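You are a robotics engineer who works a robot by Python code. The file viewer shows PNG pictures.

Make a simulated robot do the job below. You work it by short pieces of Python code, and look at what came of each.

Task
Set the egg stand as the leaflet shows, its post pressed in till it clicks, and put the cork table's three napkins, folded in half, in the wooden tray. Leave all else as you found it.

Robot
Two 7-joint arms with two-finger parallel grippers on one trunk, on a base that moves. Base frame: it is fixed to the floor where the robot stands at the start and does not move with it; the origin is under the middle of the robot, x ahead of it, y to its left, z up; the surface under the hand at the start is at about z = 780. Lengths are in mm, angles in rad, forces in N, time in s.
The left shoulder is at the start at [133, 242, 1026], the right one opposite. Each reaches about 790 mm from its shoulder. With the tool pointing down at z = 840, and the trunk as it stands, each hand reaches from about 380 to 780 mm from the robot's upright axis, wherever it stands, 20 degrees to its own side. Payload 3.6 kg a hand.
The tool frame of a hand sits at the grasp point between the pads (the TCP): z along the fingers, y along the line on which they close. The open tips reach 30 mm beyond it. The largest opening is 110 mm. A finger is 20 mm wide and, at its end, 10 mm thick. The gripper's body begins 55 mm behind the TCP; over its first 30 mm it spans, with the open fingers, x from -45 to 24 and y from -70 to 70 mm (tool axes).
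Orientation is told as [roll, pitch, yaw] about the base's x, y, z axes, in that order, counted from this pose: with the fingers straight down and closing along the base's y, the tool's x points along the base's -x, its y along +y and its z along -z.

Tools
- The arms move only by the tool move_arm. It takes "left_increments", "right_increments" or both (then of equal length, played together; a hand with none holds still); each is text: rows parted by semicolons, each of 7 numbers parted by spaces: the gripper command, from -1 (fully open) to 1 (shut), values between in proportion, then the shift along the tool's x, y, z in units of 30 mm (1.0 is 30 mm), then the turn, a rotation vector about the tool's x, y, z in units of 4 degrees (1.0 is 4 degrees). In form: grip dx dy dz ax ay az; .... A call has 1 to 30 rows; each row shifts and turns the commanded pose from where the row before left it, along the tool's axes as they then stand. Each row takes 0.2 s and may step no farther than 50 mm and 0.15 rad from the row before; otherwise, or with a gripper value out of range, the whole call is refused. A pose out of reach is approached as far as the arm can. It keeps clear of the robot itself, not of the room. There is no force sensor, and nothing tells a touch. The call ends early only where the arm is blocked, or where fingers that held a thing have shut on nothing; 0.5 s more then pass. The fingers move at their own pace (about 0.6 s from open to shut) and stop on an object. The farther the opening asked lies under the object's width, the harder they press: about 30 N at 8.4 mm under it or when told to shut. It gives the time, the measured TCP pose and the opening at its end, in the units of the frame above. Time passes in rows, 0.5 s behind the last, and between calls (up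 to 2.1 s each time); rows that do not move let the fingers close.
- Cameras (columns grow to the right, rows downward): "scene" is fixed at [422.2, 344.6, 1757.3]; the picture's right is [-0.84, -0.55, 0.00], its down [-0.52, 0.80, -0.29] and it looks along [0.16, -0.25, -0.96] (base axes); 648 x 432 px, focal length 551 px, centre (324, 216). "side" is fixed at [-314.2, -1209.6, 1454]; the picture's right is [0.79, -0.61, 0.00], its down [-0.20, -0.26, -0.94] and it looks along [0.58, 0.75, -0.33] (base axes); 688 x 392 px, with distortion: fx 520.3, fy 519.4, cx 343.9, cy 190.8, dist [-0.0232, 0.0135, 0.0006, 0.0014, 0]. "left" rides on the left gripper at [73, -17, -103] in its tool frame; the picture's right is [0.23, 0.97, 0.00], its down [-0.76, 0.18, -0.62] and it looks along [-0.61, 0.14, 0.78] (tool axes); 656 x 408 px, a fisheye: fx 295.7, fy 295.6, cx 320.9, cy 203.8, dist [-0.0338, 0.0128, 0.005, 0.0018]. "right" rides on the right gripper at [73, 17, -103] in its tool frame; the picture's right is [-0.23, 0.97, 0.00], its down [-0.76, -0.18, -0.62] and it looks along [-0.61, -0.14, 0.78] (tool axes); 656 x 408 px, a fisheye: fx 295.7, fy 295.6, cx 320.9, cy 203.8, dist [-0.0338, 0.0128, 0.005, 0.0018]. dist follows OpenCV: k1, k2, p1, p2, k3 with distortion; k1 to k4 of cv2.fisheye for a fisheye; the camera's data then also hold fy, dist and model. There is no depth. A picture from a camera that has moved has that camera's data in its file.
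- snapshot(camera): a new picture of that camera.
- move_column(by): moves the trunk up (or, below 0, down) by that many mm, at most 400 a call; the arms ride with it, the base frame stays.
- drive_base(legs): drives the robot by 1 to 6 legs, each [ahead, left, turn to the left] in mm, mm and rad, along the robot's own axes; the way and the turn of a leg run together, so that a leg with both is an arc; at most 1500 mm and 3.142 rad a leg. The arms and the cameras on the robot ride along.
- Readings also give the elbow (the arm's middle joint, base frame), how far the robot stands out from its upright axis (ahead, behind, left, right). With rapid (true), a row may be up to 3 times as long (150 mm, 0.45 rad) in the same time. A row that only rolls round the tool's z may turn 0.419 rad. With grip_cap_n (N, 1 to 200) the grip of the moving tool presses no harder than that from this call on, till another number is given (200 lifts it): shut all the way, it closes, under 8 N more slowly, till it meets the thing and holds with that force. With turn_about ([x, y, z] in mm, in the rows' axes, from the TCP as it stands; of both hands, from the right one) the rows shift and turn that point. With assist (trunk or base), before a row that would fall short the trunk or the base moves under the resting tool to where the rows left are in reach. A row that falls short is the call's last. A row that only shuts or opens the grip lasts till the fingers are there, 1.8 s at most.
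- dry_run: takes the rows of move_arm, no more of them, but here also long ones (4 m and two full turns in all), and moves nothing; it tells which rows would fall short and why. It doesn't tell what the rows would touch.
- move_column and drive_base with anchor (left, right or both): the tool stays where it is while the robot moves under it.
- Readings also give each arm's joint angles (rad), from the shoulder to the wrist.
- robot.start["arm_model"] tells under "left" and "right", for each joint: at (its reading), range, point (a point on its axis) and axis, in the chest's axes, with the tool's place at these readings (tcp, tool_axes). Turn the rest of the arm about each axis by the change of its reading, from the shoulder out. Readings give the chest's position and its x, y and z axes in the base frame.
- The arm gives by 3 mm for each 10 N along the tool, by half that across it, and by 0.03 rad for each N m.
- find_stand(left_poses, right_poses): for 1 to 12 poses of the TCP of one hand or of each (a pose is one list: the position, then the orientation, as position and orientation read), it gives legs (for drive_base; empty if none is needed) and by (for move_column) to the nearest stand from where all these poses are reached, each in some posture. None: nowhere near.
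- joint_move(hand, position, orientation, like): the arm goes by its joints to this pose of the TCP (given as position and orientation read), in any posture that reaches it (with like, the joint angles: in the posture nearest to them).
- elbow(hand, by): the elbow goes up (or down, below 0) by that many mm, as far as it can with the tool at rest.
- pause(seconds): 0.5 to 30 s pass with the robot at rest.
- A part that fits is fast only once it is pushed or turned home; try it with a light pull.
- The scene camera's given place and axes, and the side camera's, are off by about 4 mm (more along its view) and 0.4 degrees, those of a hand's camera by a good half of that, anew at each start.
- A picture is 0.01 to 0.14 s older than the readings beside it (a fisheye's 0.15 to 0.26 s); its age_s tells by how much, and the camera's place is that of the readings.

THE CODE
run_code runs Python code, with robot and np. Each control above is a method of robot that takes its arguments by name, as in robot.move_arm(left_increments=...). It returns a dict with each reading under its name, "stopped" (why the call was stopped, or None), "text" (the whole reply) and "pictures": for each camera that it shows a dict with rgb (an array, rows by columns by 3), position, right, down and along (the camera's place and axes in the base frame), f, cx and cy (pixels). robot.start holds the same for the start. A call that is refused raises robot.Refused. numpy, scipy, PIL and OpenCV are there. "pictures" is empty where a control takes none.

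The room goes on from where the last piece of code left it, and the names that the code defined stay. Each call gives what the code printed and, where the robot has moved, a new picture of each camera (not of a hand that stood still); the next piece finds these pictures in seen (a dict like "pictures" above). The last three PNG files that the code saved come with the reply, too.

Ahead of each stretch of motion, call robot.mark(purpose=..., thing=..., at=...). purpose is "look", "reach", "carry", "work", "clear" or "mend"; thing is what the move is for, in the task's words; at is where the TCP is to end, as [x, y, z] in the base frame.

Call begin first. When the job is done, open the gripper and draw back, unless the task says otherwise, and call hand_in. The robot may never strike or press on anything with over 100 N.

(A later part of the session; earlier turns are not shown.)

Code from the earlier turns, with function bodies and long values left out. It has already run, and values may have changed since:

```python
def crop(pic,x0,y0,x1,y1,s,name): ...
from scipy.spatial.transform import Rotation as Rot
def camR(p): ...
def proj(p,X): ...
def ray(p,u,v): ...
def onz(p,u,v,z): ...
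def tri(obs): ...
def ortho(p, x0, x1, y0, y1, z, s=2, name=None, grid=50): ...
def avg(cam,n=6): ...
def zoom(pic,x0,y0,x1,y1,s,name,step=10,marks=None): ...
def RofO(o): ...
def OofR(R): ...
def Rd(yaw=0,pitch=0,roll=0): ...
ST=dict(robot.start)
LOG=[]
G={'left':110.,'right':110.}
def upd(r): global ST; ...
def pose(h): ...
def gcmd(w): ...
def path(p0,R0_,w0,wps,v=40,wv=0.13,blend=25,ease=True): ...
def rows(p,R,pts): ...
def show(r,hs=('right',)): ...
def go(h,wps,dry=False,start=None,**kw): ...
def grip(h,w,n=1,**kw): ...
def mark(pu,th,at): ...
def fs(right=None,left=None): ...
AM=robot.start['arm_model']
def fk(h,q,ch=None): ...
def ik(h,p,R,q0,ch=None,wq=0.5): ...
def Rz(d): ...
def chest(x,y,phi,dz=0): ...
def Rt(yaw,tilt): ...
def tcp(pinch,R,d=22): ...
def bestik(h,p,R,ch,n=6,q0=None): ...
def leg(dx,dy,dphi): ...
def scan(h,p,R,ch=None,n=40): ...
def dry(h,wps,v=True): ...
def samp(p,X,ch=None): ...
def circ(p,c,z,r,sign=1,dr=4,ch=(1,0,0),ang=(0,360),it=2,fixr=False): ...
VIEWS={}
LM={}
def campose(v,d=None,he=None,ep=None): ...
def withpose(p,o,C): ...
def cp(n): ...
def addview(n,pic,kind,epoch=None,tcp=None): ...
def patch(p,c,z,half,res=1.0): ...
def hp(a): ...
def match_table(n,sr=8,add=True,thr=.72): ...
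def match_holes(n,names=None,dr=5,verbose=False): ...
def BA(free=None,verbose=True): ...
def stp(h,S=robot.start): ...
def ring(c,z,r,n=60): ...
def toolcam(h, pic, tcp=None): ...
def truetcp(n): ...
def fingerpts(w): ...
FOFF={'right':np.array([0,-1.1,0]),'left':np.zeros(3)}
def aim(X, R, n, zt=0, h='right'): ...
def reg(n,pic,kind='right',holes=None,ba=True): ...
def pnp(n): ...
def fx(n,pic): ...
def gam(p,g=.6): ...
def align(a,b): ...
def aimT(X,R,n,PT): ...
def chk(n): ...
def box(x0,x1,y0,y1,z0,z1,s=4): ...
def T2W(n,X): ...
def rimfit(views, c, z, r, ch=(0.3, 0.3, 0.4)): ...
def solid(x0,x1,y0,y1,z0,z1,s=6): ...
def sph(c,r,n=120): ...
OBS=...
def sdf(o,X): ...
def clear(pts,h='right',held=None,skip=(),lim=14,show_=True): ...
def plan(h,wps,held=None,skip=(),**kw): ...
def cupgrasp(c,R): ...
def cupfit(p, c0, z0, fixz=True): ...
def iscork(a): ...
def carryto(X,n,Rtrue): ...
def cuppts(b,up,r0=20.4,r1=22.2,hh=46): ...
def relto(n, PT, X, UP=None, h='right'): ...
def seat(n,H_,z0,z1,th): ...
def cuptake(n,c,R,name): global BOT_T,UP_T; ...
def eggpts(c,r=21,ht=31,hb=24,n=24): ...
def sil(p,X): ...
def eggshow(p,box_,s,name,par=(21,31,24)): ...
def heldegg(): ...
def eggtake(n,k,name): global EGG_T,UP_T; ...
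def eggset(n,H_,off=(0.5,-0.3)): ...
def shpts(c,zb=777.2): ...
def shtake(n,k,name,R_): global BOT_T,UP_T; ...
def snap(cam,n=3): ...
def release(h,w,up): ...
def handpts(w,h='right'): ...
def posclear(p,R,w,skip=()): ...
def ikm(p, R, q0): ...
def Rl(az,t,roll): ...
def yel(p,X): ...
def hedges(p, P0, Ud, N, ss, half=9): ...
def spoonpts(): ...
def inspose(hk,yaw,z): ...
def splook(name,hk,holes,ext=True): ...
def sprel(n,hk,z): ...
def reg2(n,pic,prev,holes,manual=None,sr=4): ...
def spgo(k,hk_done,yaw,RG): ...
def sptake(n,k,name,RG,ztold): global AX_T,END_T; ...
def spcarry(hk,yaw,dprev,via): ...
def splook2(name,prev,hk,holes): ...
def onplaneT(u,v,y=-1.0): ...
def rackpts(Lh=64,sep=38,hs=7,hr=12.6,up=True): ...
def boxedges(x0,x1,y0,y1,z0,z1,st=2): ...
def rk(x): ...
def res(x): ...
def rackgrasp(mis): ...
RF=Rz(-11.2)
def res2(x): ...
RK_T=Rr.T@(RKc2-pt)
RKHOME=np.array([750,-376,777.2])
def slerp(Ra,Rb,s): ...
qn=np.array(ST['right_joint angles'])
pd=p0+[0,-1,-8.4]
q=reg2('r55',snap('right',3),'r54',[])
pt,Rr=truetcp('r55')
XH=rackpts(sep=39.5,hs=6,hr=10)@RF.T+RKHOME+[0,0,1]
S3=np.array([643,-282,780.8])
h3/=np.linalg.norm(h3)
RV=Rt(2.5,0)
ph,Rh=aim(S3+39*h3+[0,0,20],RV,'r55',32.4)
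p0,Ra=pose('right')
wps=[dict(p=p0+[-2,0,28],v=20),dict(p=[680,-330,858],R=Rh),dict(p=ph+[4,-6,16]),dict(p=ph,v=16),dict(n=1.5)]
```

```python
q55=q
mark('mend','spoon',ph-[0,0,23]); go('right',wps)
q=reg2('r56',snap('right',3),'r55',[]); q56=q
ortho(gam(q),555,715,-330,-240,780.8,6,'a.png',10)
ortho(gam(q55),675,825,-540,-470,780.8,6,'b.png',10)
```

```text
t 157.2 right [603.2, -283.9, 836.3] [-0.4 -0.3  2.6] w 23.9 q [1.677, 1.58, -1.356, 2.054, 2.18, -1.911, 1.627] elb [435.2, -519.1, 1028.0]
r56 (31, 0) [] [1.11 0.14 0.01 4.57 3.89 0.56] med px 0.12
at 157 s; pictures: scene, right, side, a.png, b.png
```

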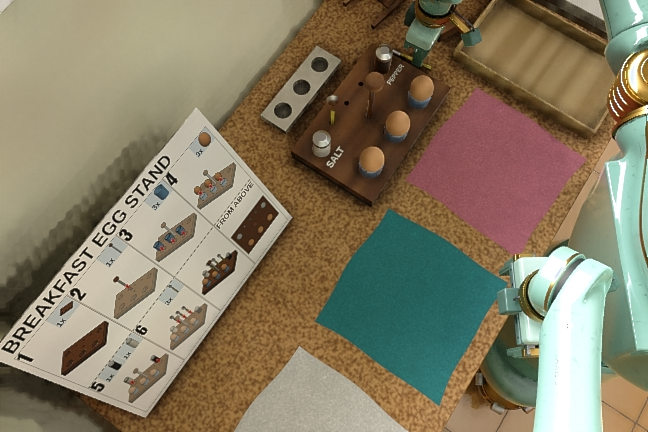

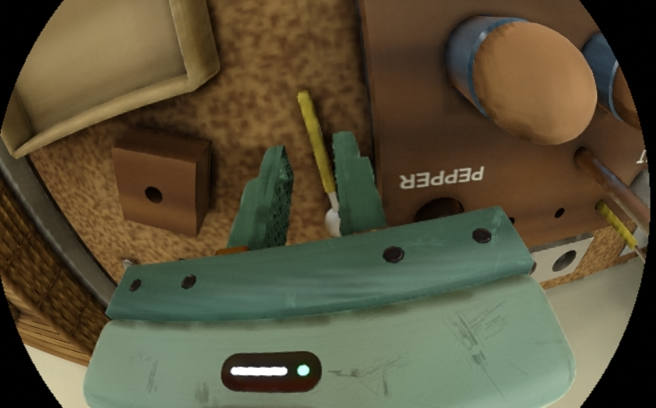

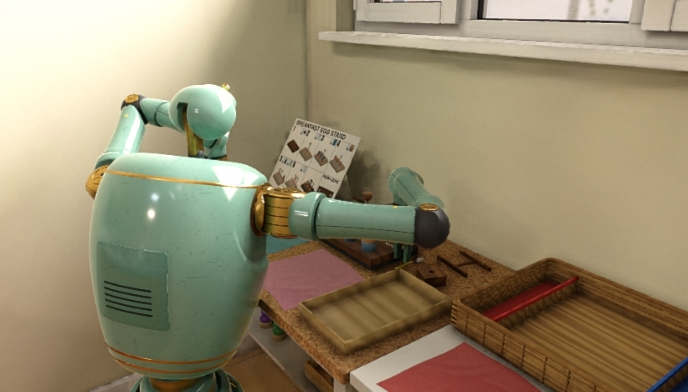

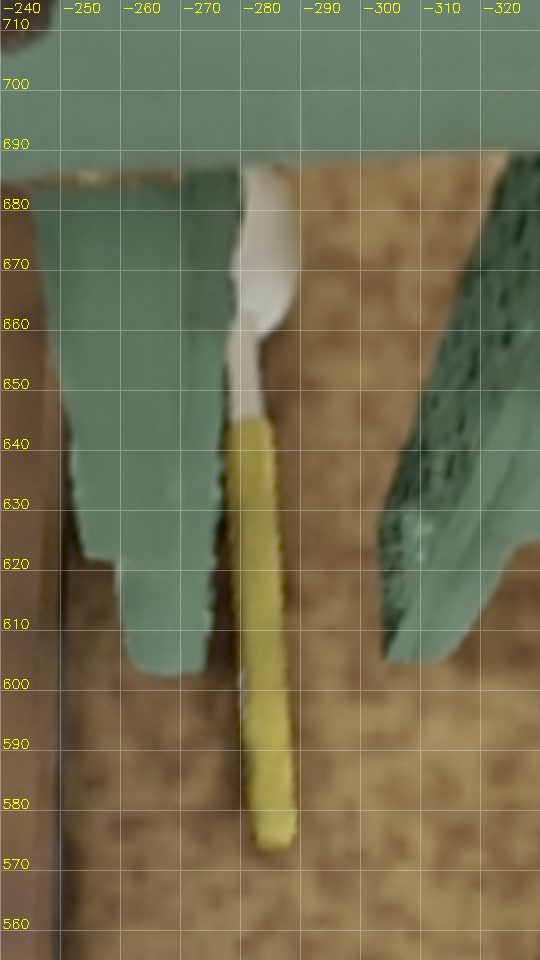

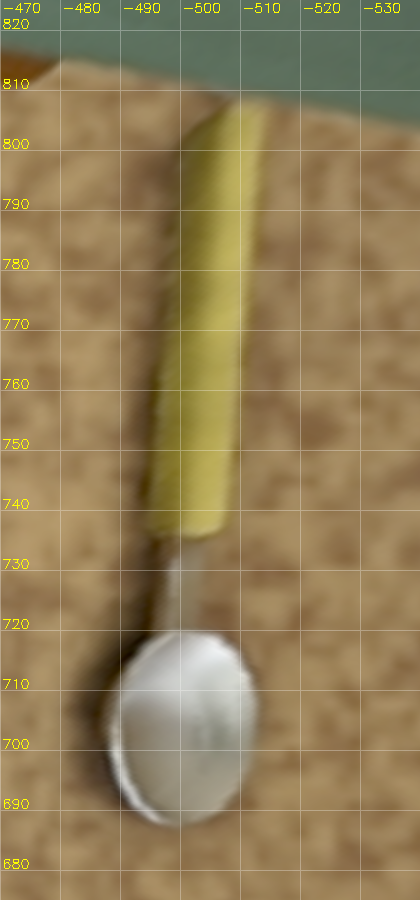

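```python
U3=np.array([-np.cos(np.radians(3.3)),-np.sin(np.radians(3.3)),0]); N3=np.cross([0,0,1.],U3)
e=hedges(q56,S3,U3,N3,[10,20,30,40,50,60]); print(e)
co=np.polyfit(e[:,0],e[:,1],1); pin=S3+39*U3+N3*np.polyval(co,39); az=3.3+np.degrees(co[0]); print(pin,az)
RV=Rt(az,0); p1,R1=aim([pin[0],pin[1],777.3],RV,'r56',32.4); print(p1,posclear(p1,R1,20,skip=('table','spoon3')))
mark('mend','spoon',p1); go('right',[dict(p=p1,R=R1,w=20,v=12)]); grip('right',0)
q=reg2('r57',snap('right',3),'r56',[]); q57=q; pt,Rr=truetcp('r57'); print(pt+Rr@(FOFF['right']+[0,0,32.4]))
zoom(gam(q),240,60,380,260,5,'a.png',10)
```

```text
[[10.   -0.3   7.  ]
 [20.   -0.05  6.5 ]
 [30.   -0.3   6.4 ]
 [40.   -0.2   6.  ]
 [50.   -0.25  6.7 ]
 [60.   -0.05  6.5 ]]
[ 604.05 -284.06  780.8 ] 3.422776670385176
[ 605.08 -283.07  809.89] (6.4, 'finger/stand')
t 158.6 right [605.0, -283.0, 811.2] [-0.2  0.   3.5] w 20.9 q [1.625, 1.569, -1.388, 2.039, 2.096, -1.81, 1.559] elb [436.9, -517.0, 1024.0]
t 159.3 right [605.3, -282.7, 811.3] [-0.3  0.   3.6] w 13.8 q [1.625, 1.569, -1.386, 2.04, 2.098, -1.813, 1.562] elb [437.9, -517.3, 1024.1]
STOPPED stopped in row 1 (right hand): the arm was blocked; the commanded pose is now the measured one
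r57 (19, 0) [] [ 0.02  0.77 -1.15  9.54  0.8  -0.66] med px 0.20
[ 603.17 -282.95  777.54]
at 159 s; pictures: scene, right, side, a.png
```

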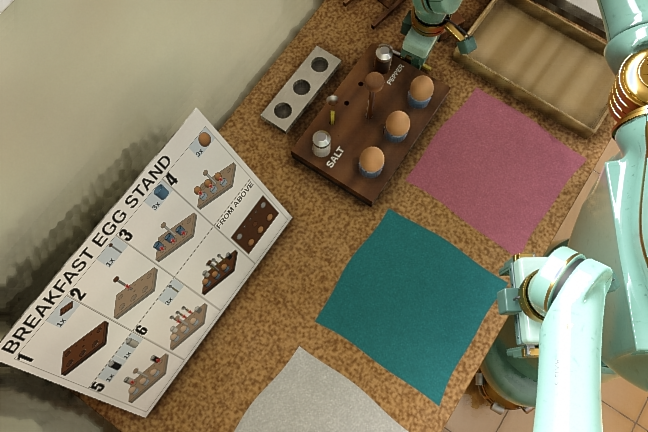

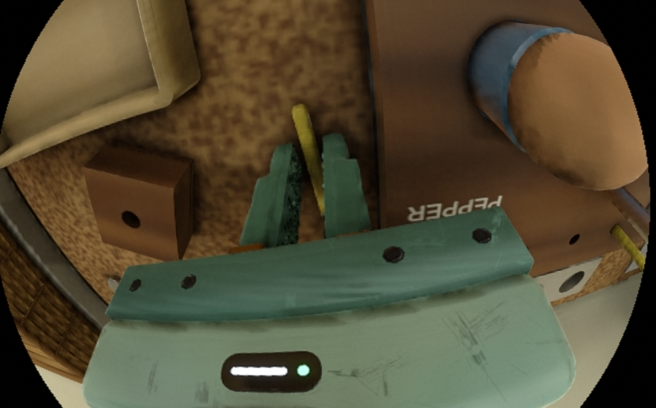

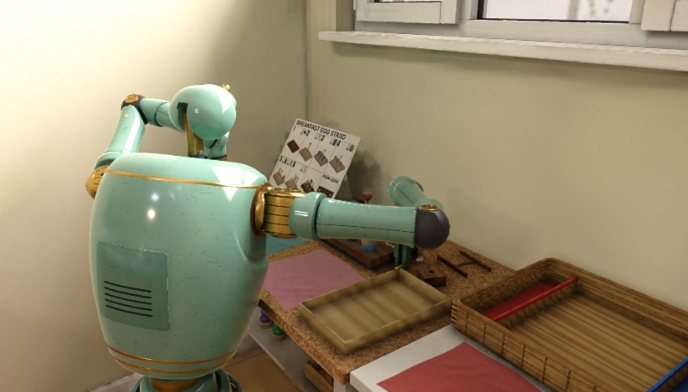

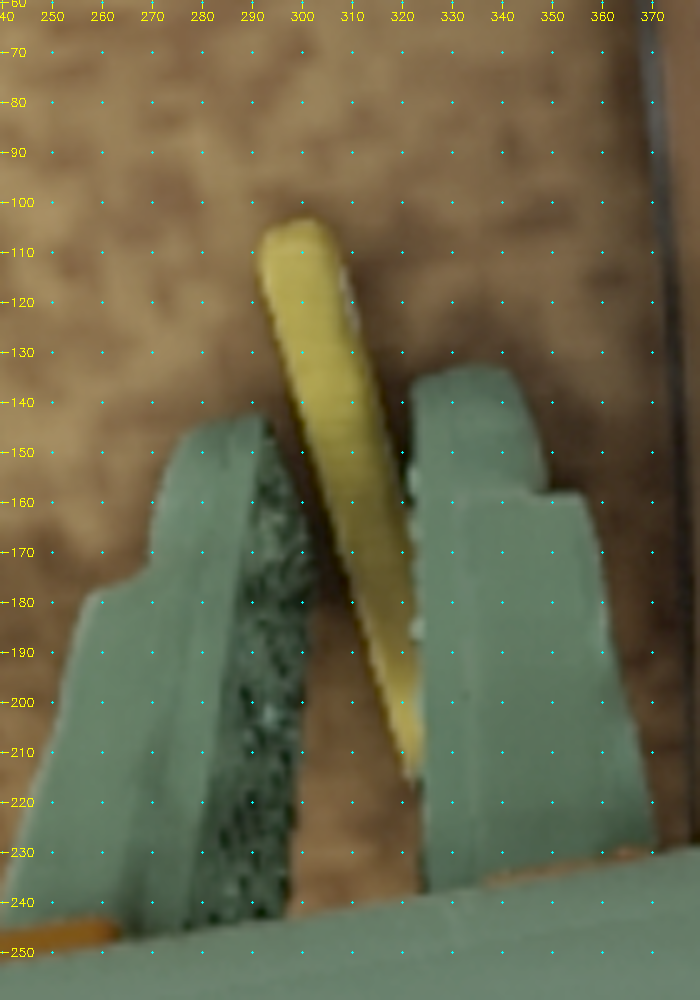

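```python
p0,Ra=pose('right'); ZT3=p0[2]
L=rows(p0,Ra,[(p0+[0,-.3,.8],Ra,13.8),(p0+[0,-.3,.8],Ra,0)])
r=upd(robot.move_arm(right_increments=';'.join(L))); G['right']=0; show(r,('right',))
q=reg2('r58',snap('right',3),'r57',[]); q58=q; pt,Rr=truetcp('r58'); print(pt+Rr@(FOFF['right']+[0,0,32.4]))
zoom(gam(q),240,60,380,260,5,'a.png',10)
```

```text
t 159.9 right [605.3, -283.1, 811.9] [-0.3  0.   3.6] w 6.2 q [1.627, 1.569, -1.384, 2.04, 2.1, -1.815, 1.562] elb [437.0, -517.0, 1024.0]
r58 (20, 0) [] [ 0.69  1.3  -1.97  8.24  9.31 -1.06] med px 0.22
[ 603.56 -282.86  777.35]
at 160 s; pictures: scene, right, side, a.png
```

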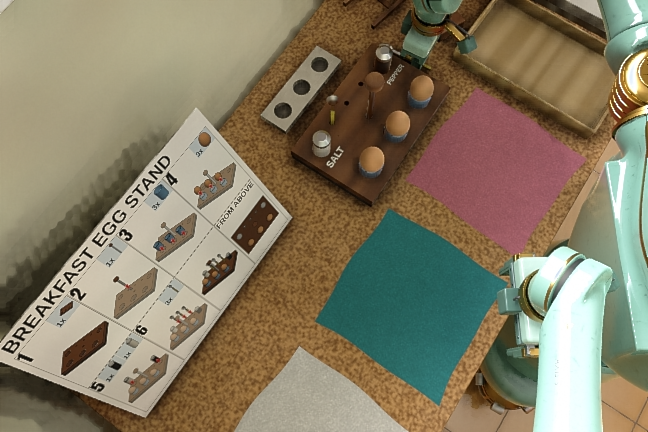

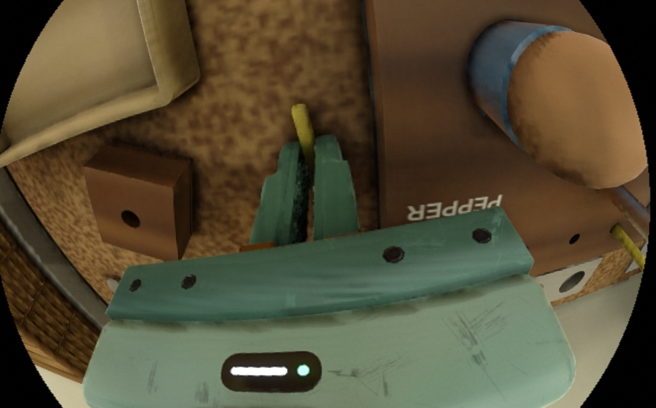

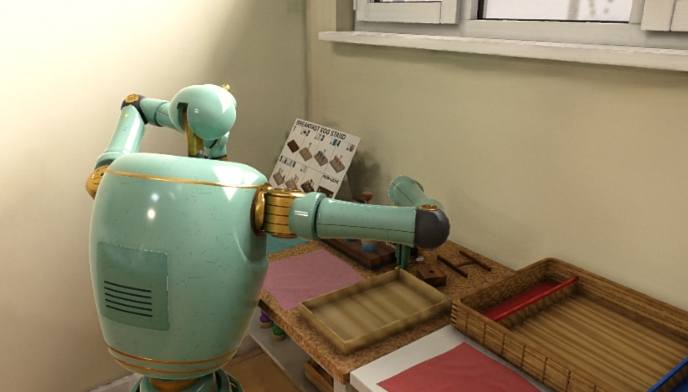

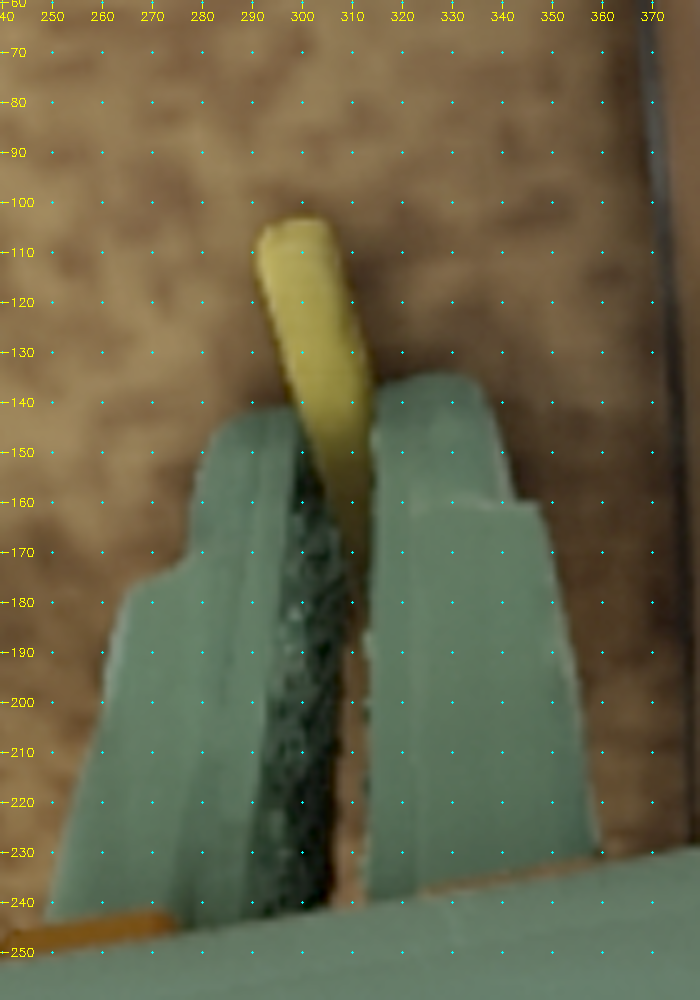

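```python
pt,Rr=truetcp('r58')
END_T=Rr.T@(S3+69*U3+N3*.9-pt); AX_T=Rr.T@U3; print(END_T,AX_T)
OBS.pop('spoon3',None)
p0,Ra=pose('right')
pl=np.array([667,-308,812.7])
wps=[dict(p=p0+[3,-4,22],v=18),dict(p=[645,-335,860],R=Rt(20,0)),dict(p=[660,-345,862],R=Rt(100,0)),dict(p=[667,-325,852],R=Rt(170,0)),dict(p=pl+[0,0,18],R=Rt(180,0),v=22),dict(p=pl,v=10)]
print(plan('right',wps,held=(7,spoonpts()),v=35,wv=.14))
```

```text
[31.82 -3.17 29.4 ] [1.   0.   0.01]
clear: {('finger', 'table'): (2.5, 26.0), ('body', 'cupinR'): (11.5, 0.0), ('body', 'pepperin'): (11.8, 26.0), ('held', 'table'): (1.9, 26.0), ('held', 'rack'): (-1.8, 26.0)}
27 every row is in reach
True
at 160 s; pictures: scene, side
```

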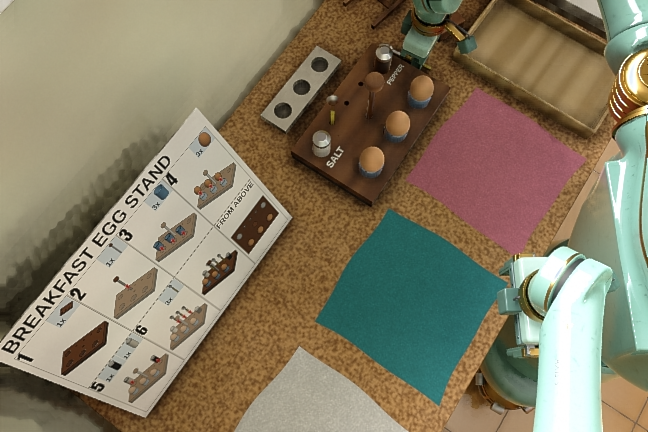

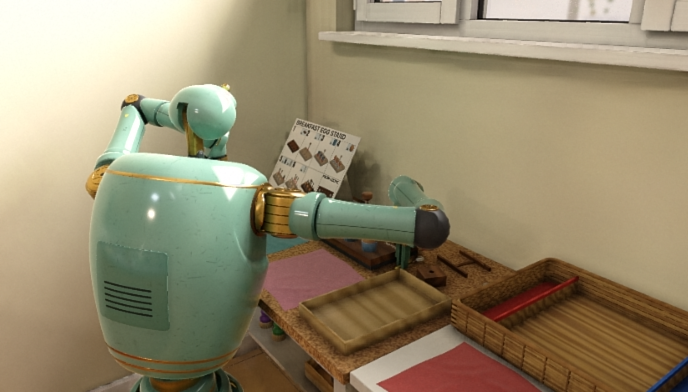

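```python
mark('mend','spoon',pl); r=go('right',wps,v=35,wv=.14)
q=reg2('r59',snap('right',3),[-1,-1,-2,0,0,0],[],sr=7); q59=q; pt,Rr=truetcp('r59'); print(pt+Rr@(FOFF['right']+[0,0,32.4]))
zoom(gam(q),240,60,380,260,5,'a.png',10)
```

```text
t 165.6 right [667.1, -307.9, 812.8] [  0.2   0.1 179.9] w 6.2 q [1.635, 1.497, -1.37, 1.763, 2.119, -1.84, -1.714] elb [454.0, -503.0, 1019.0]
r59 (36, 0) [] [-2.38 -1.02  1.54  0.85 13.42 -0.8 ] med px 0.17
[ 666.55 -307.99  781.71]
at 166 s; pictures: scene, right, side, a.png
```

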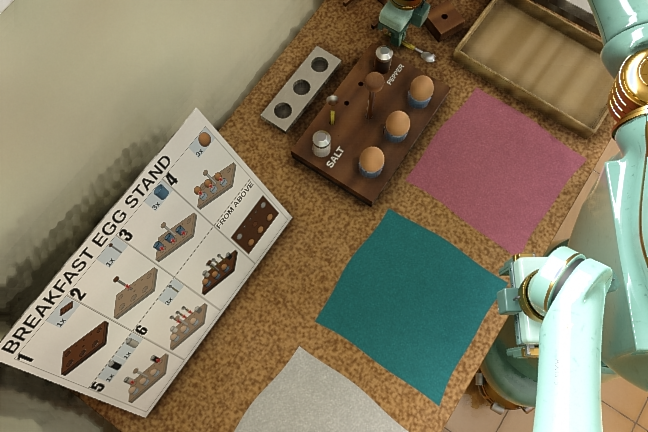

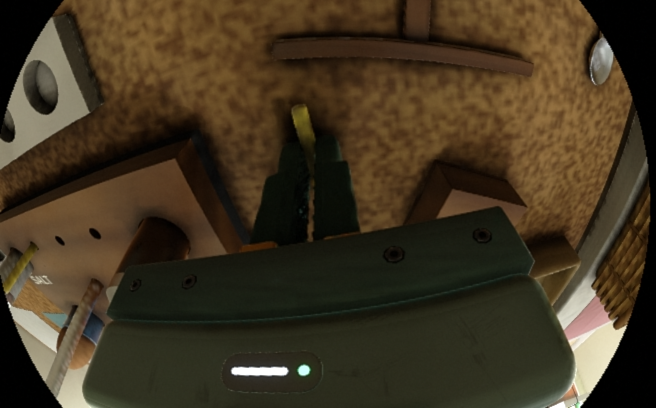

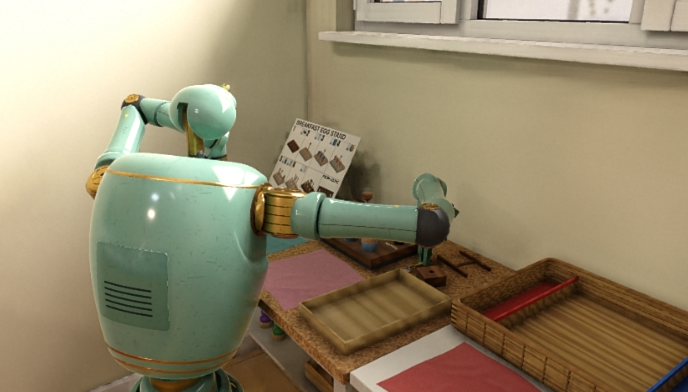

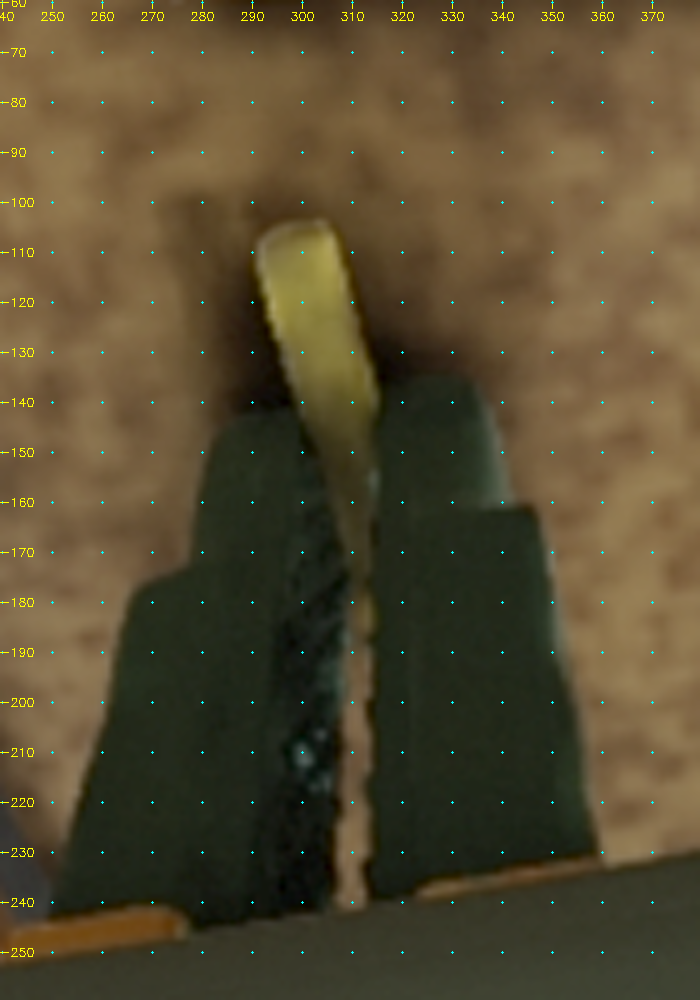

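```python
p0,Ra=pose('right')
mark('mend','spoon',p0-[0,0,2.3]); go('right',[dict(p=p0-[0,0,2.3],v=6)]); release('right',22,0)
S3=np.array([666.5-39.5,-308,780.8]); U3=np.array([1.,0,0]); N3=np.array([0,1.,0])
RG3=Rl(0,45,180); CORN=FOFF['right']+[-10,0,32.4]
ph,Rh=aimT(S3+8*U3+[0,0,11],RG3,'r59',CORN); ph[2]+=3
p0,Ra=pose('right'); print(ph)
wps=[dict(p=p0+[-6,0,14],v=14),dict(p=ph+[0,0,2],R=Rh),dict(p=ph),dict(n=1.5)]
if plan('right',wps,v=30,wv=.14,skip=('rack',)):
    mark('reach','spoon',ph-[0,0,14]); go('right',wps,v=30,wv=.14)
    q=reg2('r60',snap('right',3),[-3,-1,-3,0,0,0],[],sr=7); q60=q; pt,Rr=truetcp('r60'); print(pt+Rr@CORN)
    ortho(gam(q),570,730,-350,-265,780.8,6,'a.png',10)
```

```text
t 166.3 right [667.6, -307.7, 811.9] [  0.2   0.3 179.8] w 6.2 q [1.63, 1.497, -1.37, 1.763, 2.112, -1.831, -1.716] elb [454.0, -503.0, 1019.0]
t 166.9 right [667.1, -308.3, 811.6] [ -0.2   0.2 179.8] w 22.1 q [1.628, 1.503, -1.368, 1.763, 2.114, -1.822, -1.724] elb [453.0, -504.2, 1020.1]
[ 619.84 -307.98  821.83]
clear: {('finger', 'table'): (6.3, 0.0), ('body', 'pepperin'): (13.5, 0.0), ('body', 'tray'): (10.0, 9.0)}
10 every row is in reach
t 169.0 right [619.4, -307.8, 820.8] [   0.4   45.5 -179.5] w 22.1 q [1.576, 1.834, -1.618, 2.466, 0.881, -1.347, -1.213] elb [368.2, -559.0, 1042.0]
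r60 (47, 0) [] [-2.58 -1.76 -4.47  4.6  21.83 -3.44] med px 0.11
[ 633.97 -308.56  787.53]
at 169 s; pictures: scene, right, side, a.png
```

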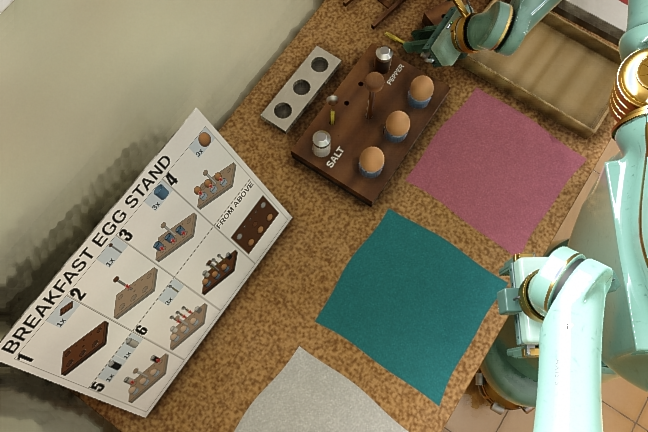

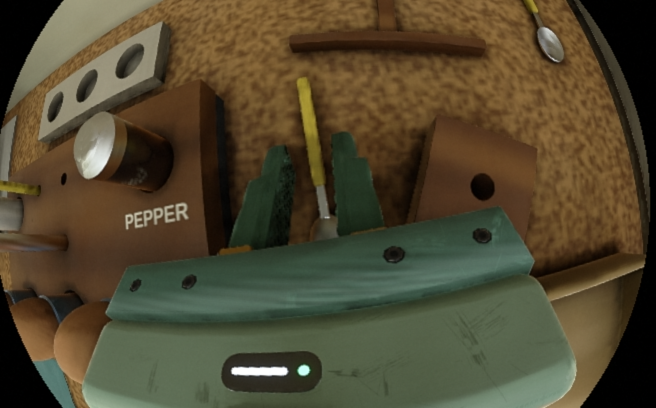

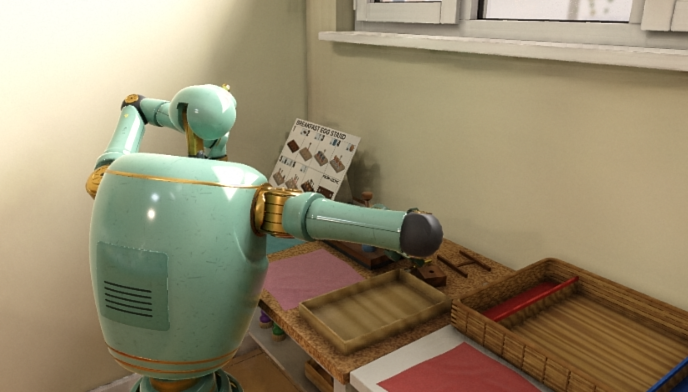

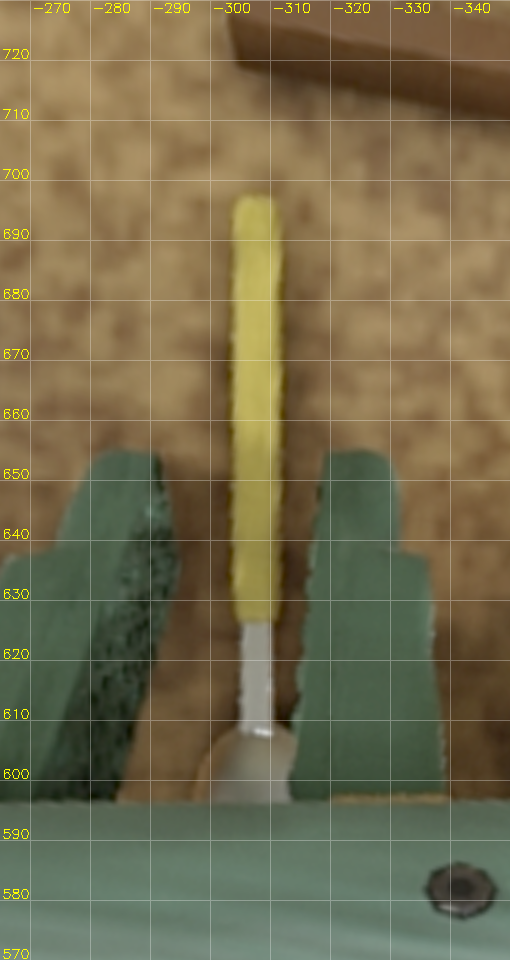

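```python
S3=np.array([626.8,-307.8,780.8]); e=hedges(q60,S3,U3,N3,[5,15,25,35,45,55,65]); print(e[:,1:].T)
p1,R1=aimT([S3[0]+8.5,S3[1]+e[:,1].mean(),777.0],RG3,'r60',CORN); print(p1,np.degrees(OofR(R1)))
mark('reach','spoon',p1); go('right',[dict(p=p1,R=R1,w=19,v=7),dict(n=1)])
q=reg2('r61',snap('right',3),'r60',[]); q61=q; pt,Rr=truetcp('r61'); print(pt+Rr@CORN)
s2=fx('scene',snap('scene',3)); u,v=proj(s2,S3).astype(int); zoom(gam(s2),u-30,v-30,u+30,v+20,16,'b.png',10,marks=proj(s2,np.array([pt+Rr@(FOFF['right']+[a,b,32.4]) for a in np.arange(-10,11,2) for b in(-9.5,9.5,-19,19)])))
zoom(gam(q),240,60,380,260,5,'a.png',10)
```

```text
[[0.3  0.4  0.15 0.15 0.05 0.1  0.2 ]
 [7.2  7.   6.9  7.3  7.1  7.   7.2 ]]
[ 620.35 -306.85  810.04] [   0.38   46.25 -179.53]
t 169.9 right [620.7, -307.4, 810.5] [   0.5   46.4 -179.4] w 19.1 q [1.555, 1.817, -1.651, 2.456, 0.805, -1.335, -1.171] elb [373.0, -557.0, 1040.0]
r61 (46, 0) [] [-4.13 -1.87 -3.93  4.9  11.79 -4.7 ] med px 0.14
[ 634.47 -308.32  778.23]
at 170 s; pictures: scene, right, side, b.png, a.png
```

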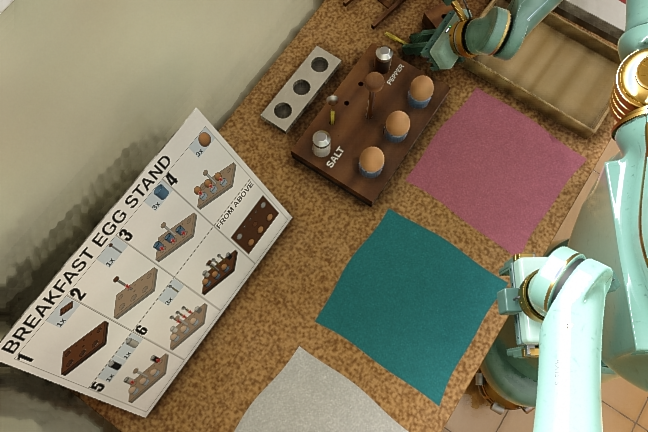

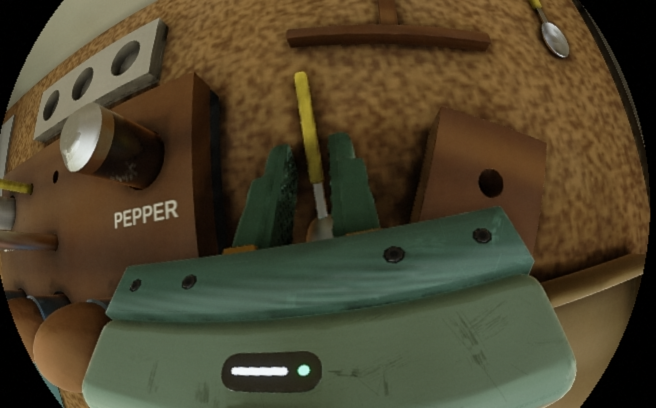

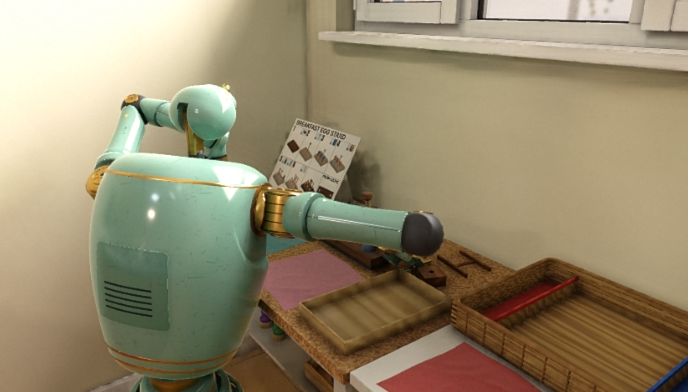

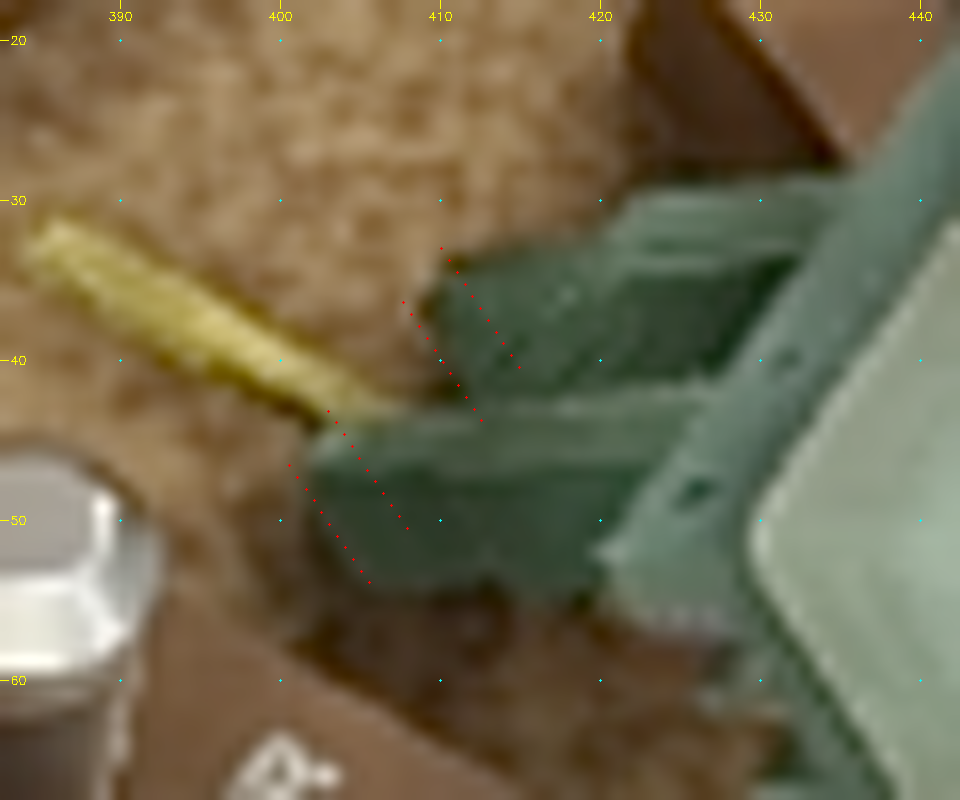

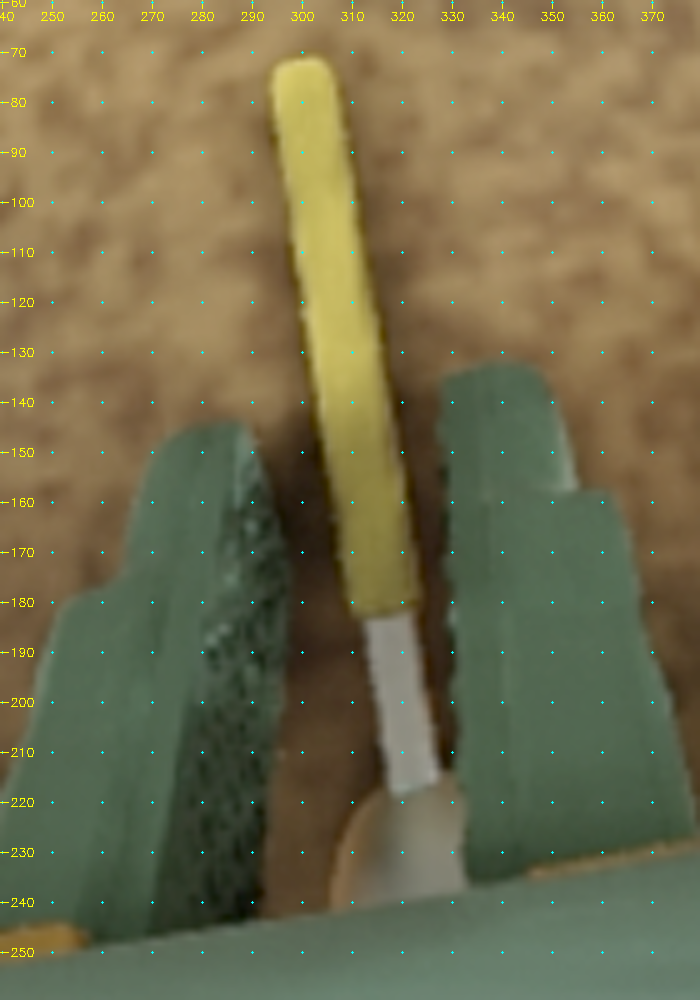

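```python
p0,Ra=pose('right')
go('right',[dict(p=p0+[0.8,0.3,-1.5],v=6)],ease=False); grip('right',0)
q=reg2('r62',snap('right',3),'r61',[]); q62=q; pt,Rr=truetcp('r62'); print(pt+Rr@CORN)
e=hedges(q,S3,U3,N3,[25,35,45,55,65]); print(e[:,1:].T)
zoom(gam(q),240,60,380,260,5,'a.png',10)
```

```text
t 170.3 right [620.6, -307.3, 810.5] [   0.5   46.5 -179.4] w 19.1 q [1.553, 1.815, -1.653, 2.454, 0.801, -1.335, -1.169] elb [373.9, -556.9, 1040.2]
t 170.9 right [620.9, -306.4, 810.6] [   0.6   46.6 -179.4] w 6.0 q [1.553, 1.812, -1.653, 2.454, 0.799, -1.339, -1.164] elb [374.9, -556.0, 1040.0]
r62 (45, 0) [] [-3.45 -2.23 -5.87  5.64  9.71 -4.03] med px 0.15
[ 635.5  -307.71  776.48]
[[0.6  0.5  0.45 0.05 0.25]
 [7.   6.4  6.9  7.1  7.1 ]]
at 171 s; pictures: scene, right, side, a.png
```

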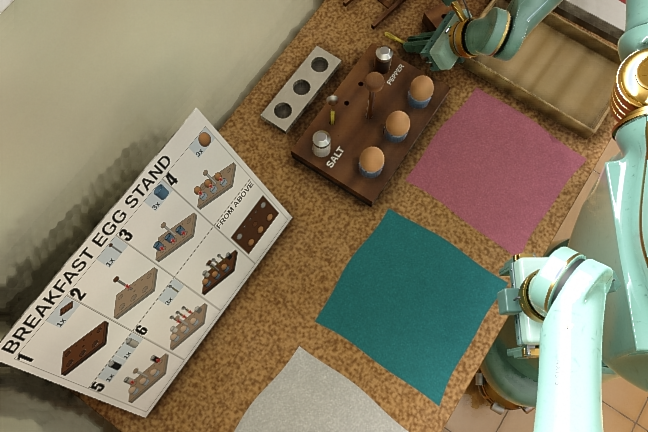

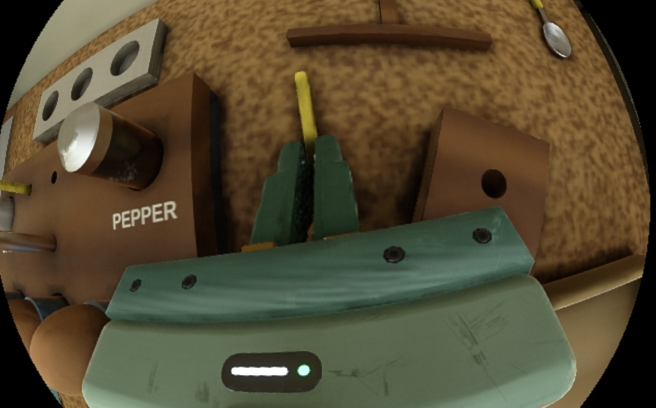

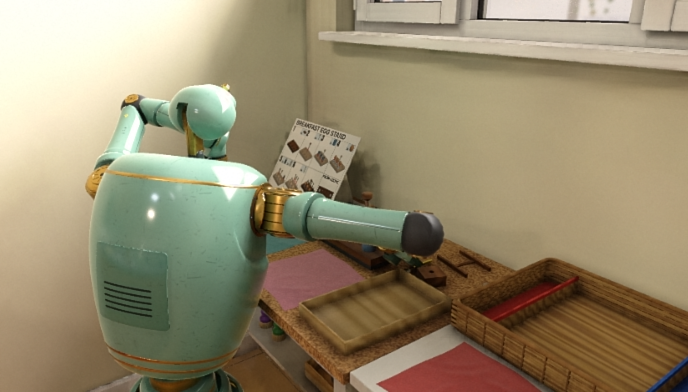

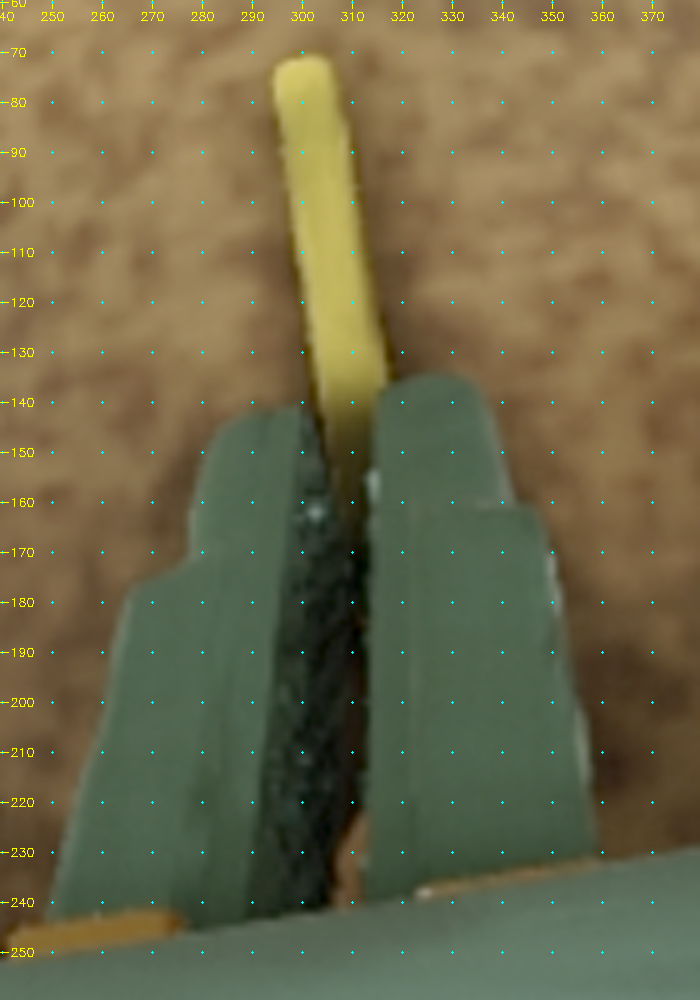

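```python
def cornertake(n,q,S,Ud,Nd,ss=(25,35,45,55,65)):
    global END_T,AX_T
    pt,Rr=truetcp(n); e=hedges(q,S,Ud,Nd,list(ss)); co=np.polyfit(e[:,0],e[:,1],1)
    dz=(pt+Rr@CORN)[2]-777.2
    End=S+69.7*Ud+Nd*np.polyval(co,69.7)+[0,0,dz]; ax=Ud+.5*co[0]*Nd; ax/=np.linalg.norm(ax)
    END_T=Rr.T@(End-pt); AX_T=Rr.T@ax; print(END_T,AX_T*100,dz)
    zoom(gam(q),270,50,340,150,8,'c.png',10,marks=proj(q,np.r_[[End-s_*ax+w_*Nd for s_ in range(0,71,5) for w_ in(-3.7,3.7)]]))
cornertake('r62',q62,S3,U3,N3)
print(VIEWS['r43']['d'])
def spplan(hk,yaw,dprev,via,zoff=0,zh=821):
    R=Rt(yaw,45); R=align(R@AX_T,np.array([0,0,-1.]))@R; H_=LM[hk][0]; pI,RI=aimT((H_[0],H_[1],zh),R,dprev,END_T); pI=pI+[0,0,zoff]
    p0,Rg=pose('right'); back=np.array([-np.cos(np.radians(yaw)),-np.sin(np.radians(yaw)),0])
    wps=[dict(p=p0+[-3,0,32],v=16)]+via+[dict(p=pI+16*back+[0,0,16],R=RI),dict(p=pI,v=12),dict(n=1.5)]
    print(pI); return wps,pI,plan('right',wps,held=(7,spoonpts()),v=36,wv=.13,skip=('rack',))
via=[dict(p=[645,-322,888],R=Rt(160,-28)),dict(p=[685,-275,925],R=Rt(133,5)),dict(p=[692,-185,932],R=Rt(115,35))]
wps,pI,ok=spplan('spM',112,'r43',via,2.1)
```

```text
[37.15 -1.07 74.  ] [69.43  0.44 71.97] -0.715099372261875
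[-1.45 -0.57  0.39 -0.33 16.23  5.48]
[ 677.29 -134.88  901.75]
clear: {('finger', 'table'): (10.1, 0.0), ('body', 'tray'): (4.5, 0.0), ('held', 'table'): (10.1, 0.0), ('held', 'stand'): (9.1, 20.0)}
22 every row is in reach
at 171 s; pictures: scene, side, c.png
```

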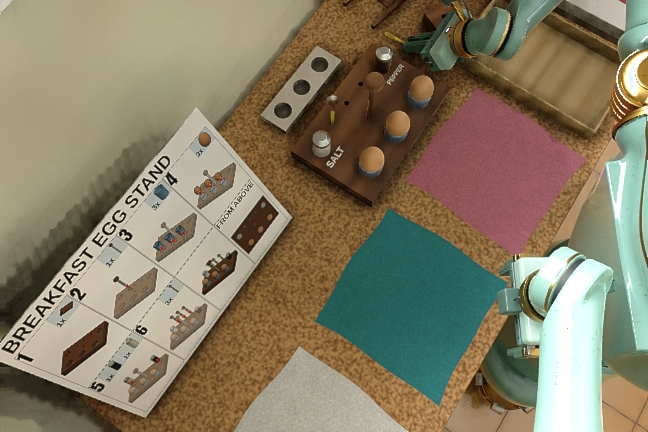

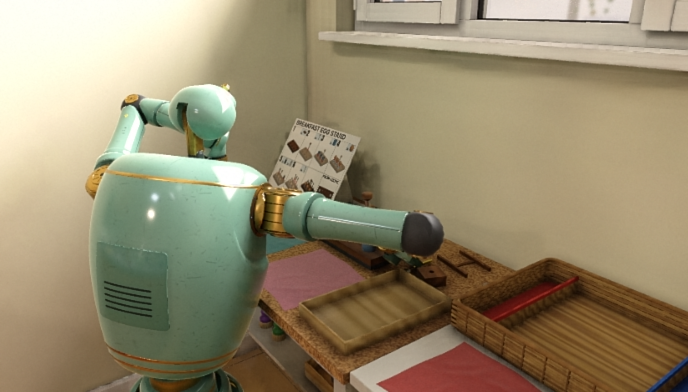

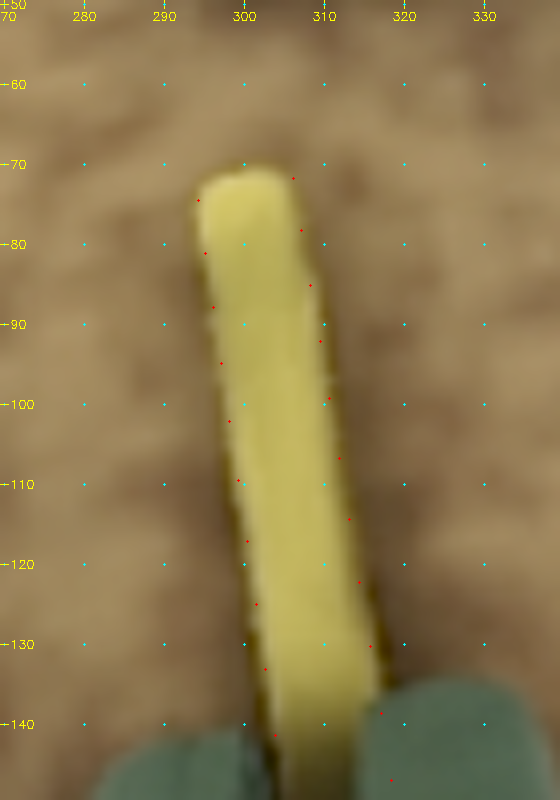

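```python
mark('carry','spoon',pI); r=go('right',wps,v=36,wv=.13)
q,E,ax=splook2('r63','r43','spM',['spR'])
```

```text
t 175.5 right [677.9, -135.5, 900.6] [ -1.4 -43.8 112.8] w 6.0 q [1.592, 1.236, -1.127, 1.48, 2.651, -1.66, -0.677] elb [503.1, -443.1, 1000.1]
r63 (1, 0) [] [-2.7   0.57 -1.64 -0.26  4.17  1.86] med px 0.04
end [ 668.01 -111.42  819.88] hole [ 667.92 -112.07  813.42] axis [   0.91    0.15 -100.  ]
at 176 s; pictures: scene, right, side, a.png, b.png
```

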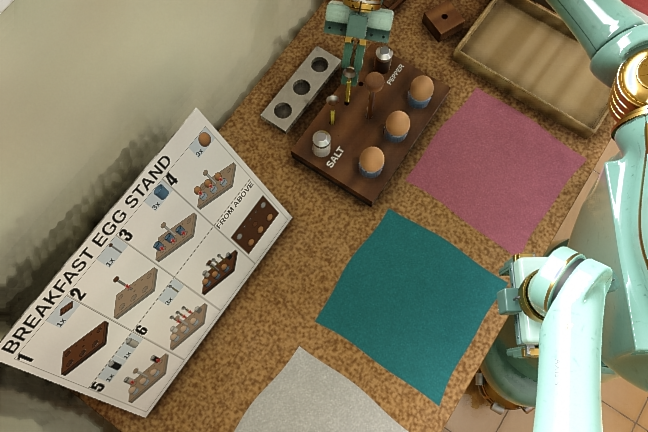

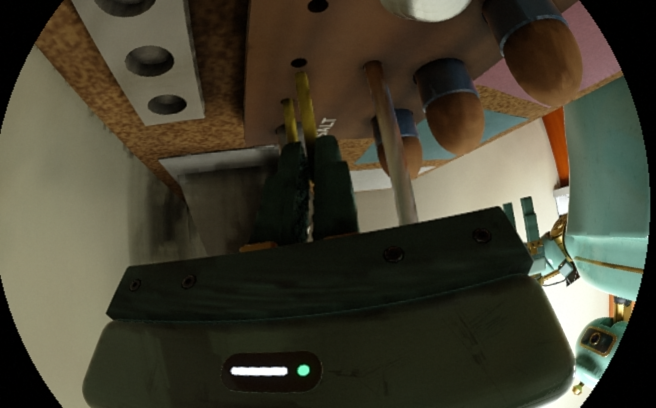

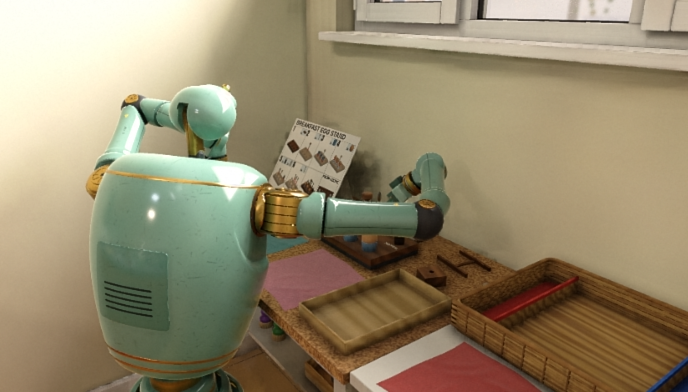

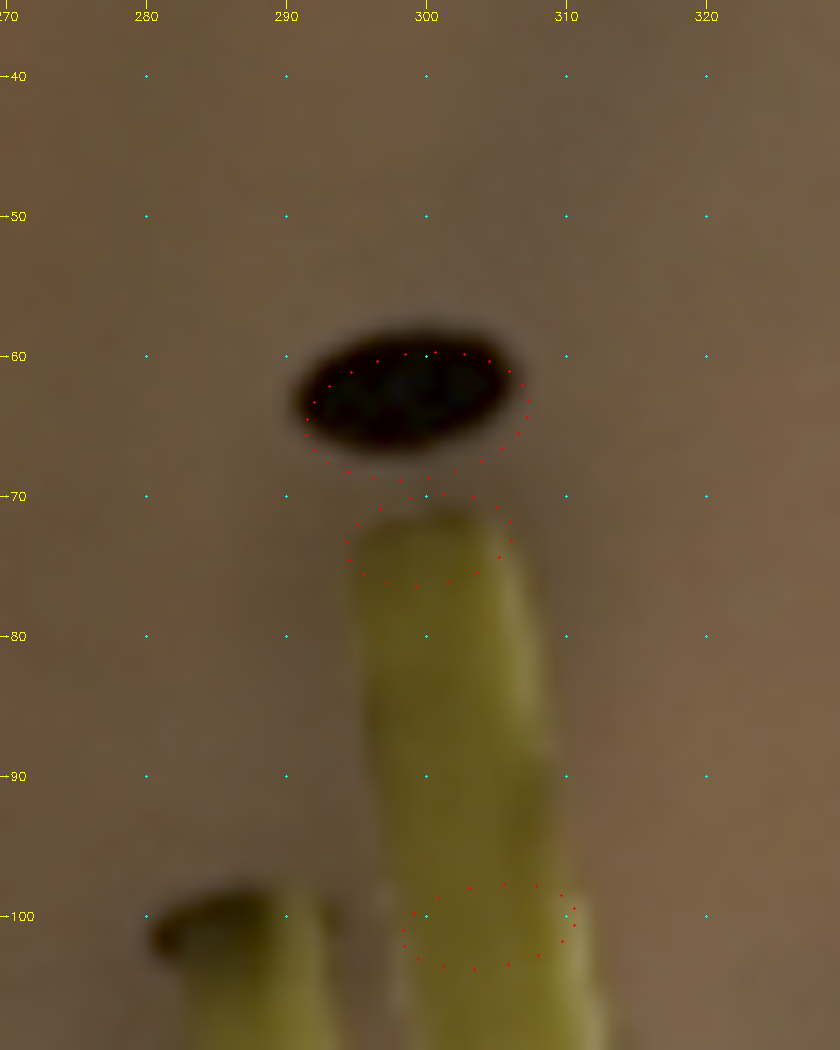

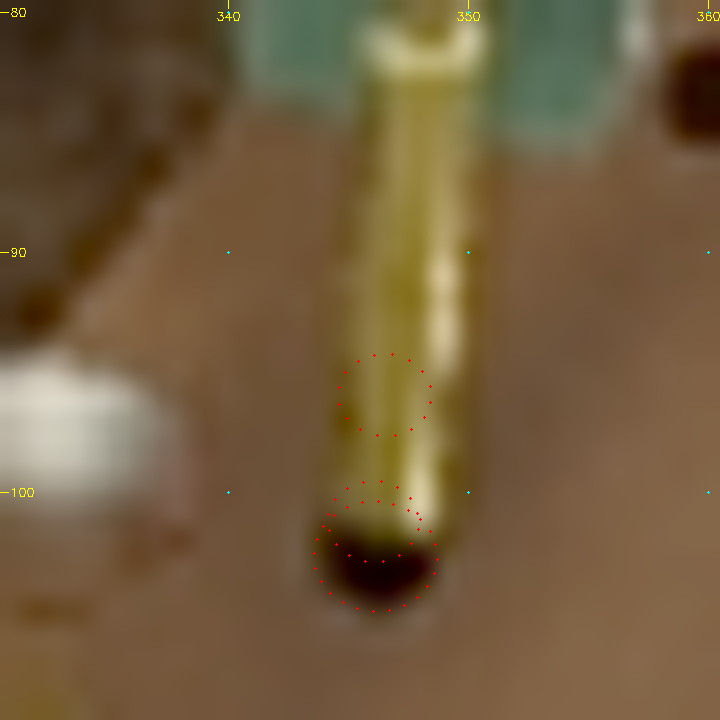

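```python
p0,Ra=pose('right'); ZH=p0[2]-7
mark('carry','spoon',p0-[0,0,26]); go('right',[dict(p=p0-[0,0,12],v=6),dict(n=1)])
q,E,ax=splook2('r64','r63','spM',['spR'])
```

```text
t 176.6 right [678.6, -135.8, 888.8] [ -1.3 -43.8 112.8] w 6.0 q [1.564, 1.232, -1.127, 1.475, 2.639, -1.637, -0.707] elb [503.1, -442.1, 995.9]
r64 (1, 0) ['spR'] [-3.49  1.38 -0.43 -1.3   5.86 -0.27] med px 0.02
end [ 667.78 -111.01  809.28] hole [ 667.92 -112.07  813.42] axis [   0.67    0.02 -100.  ]
at 177 s; pictures: scene, right, side, a.png, b.png
```

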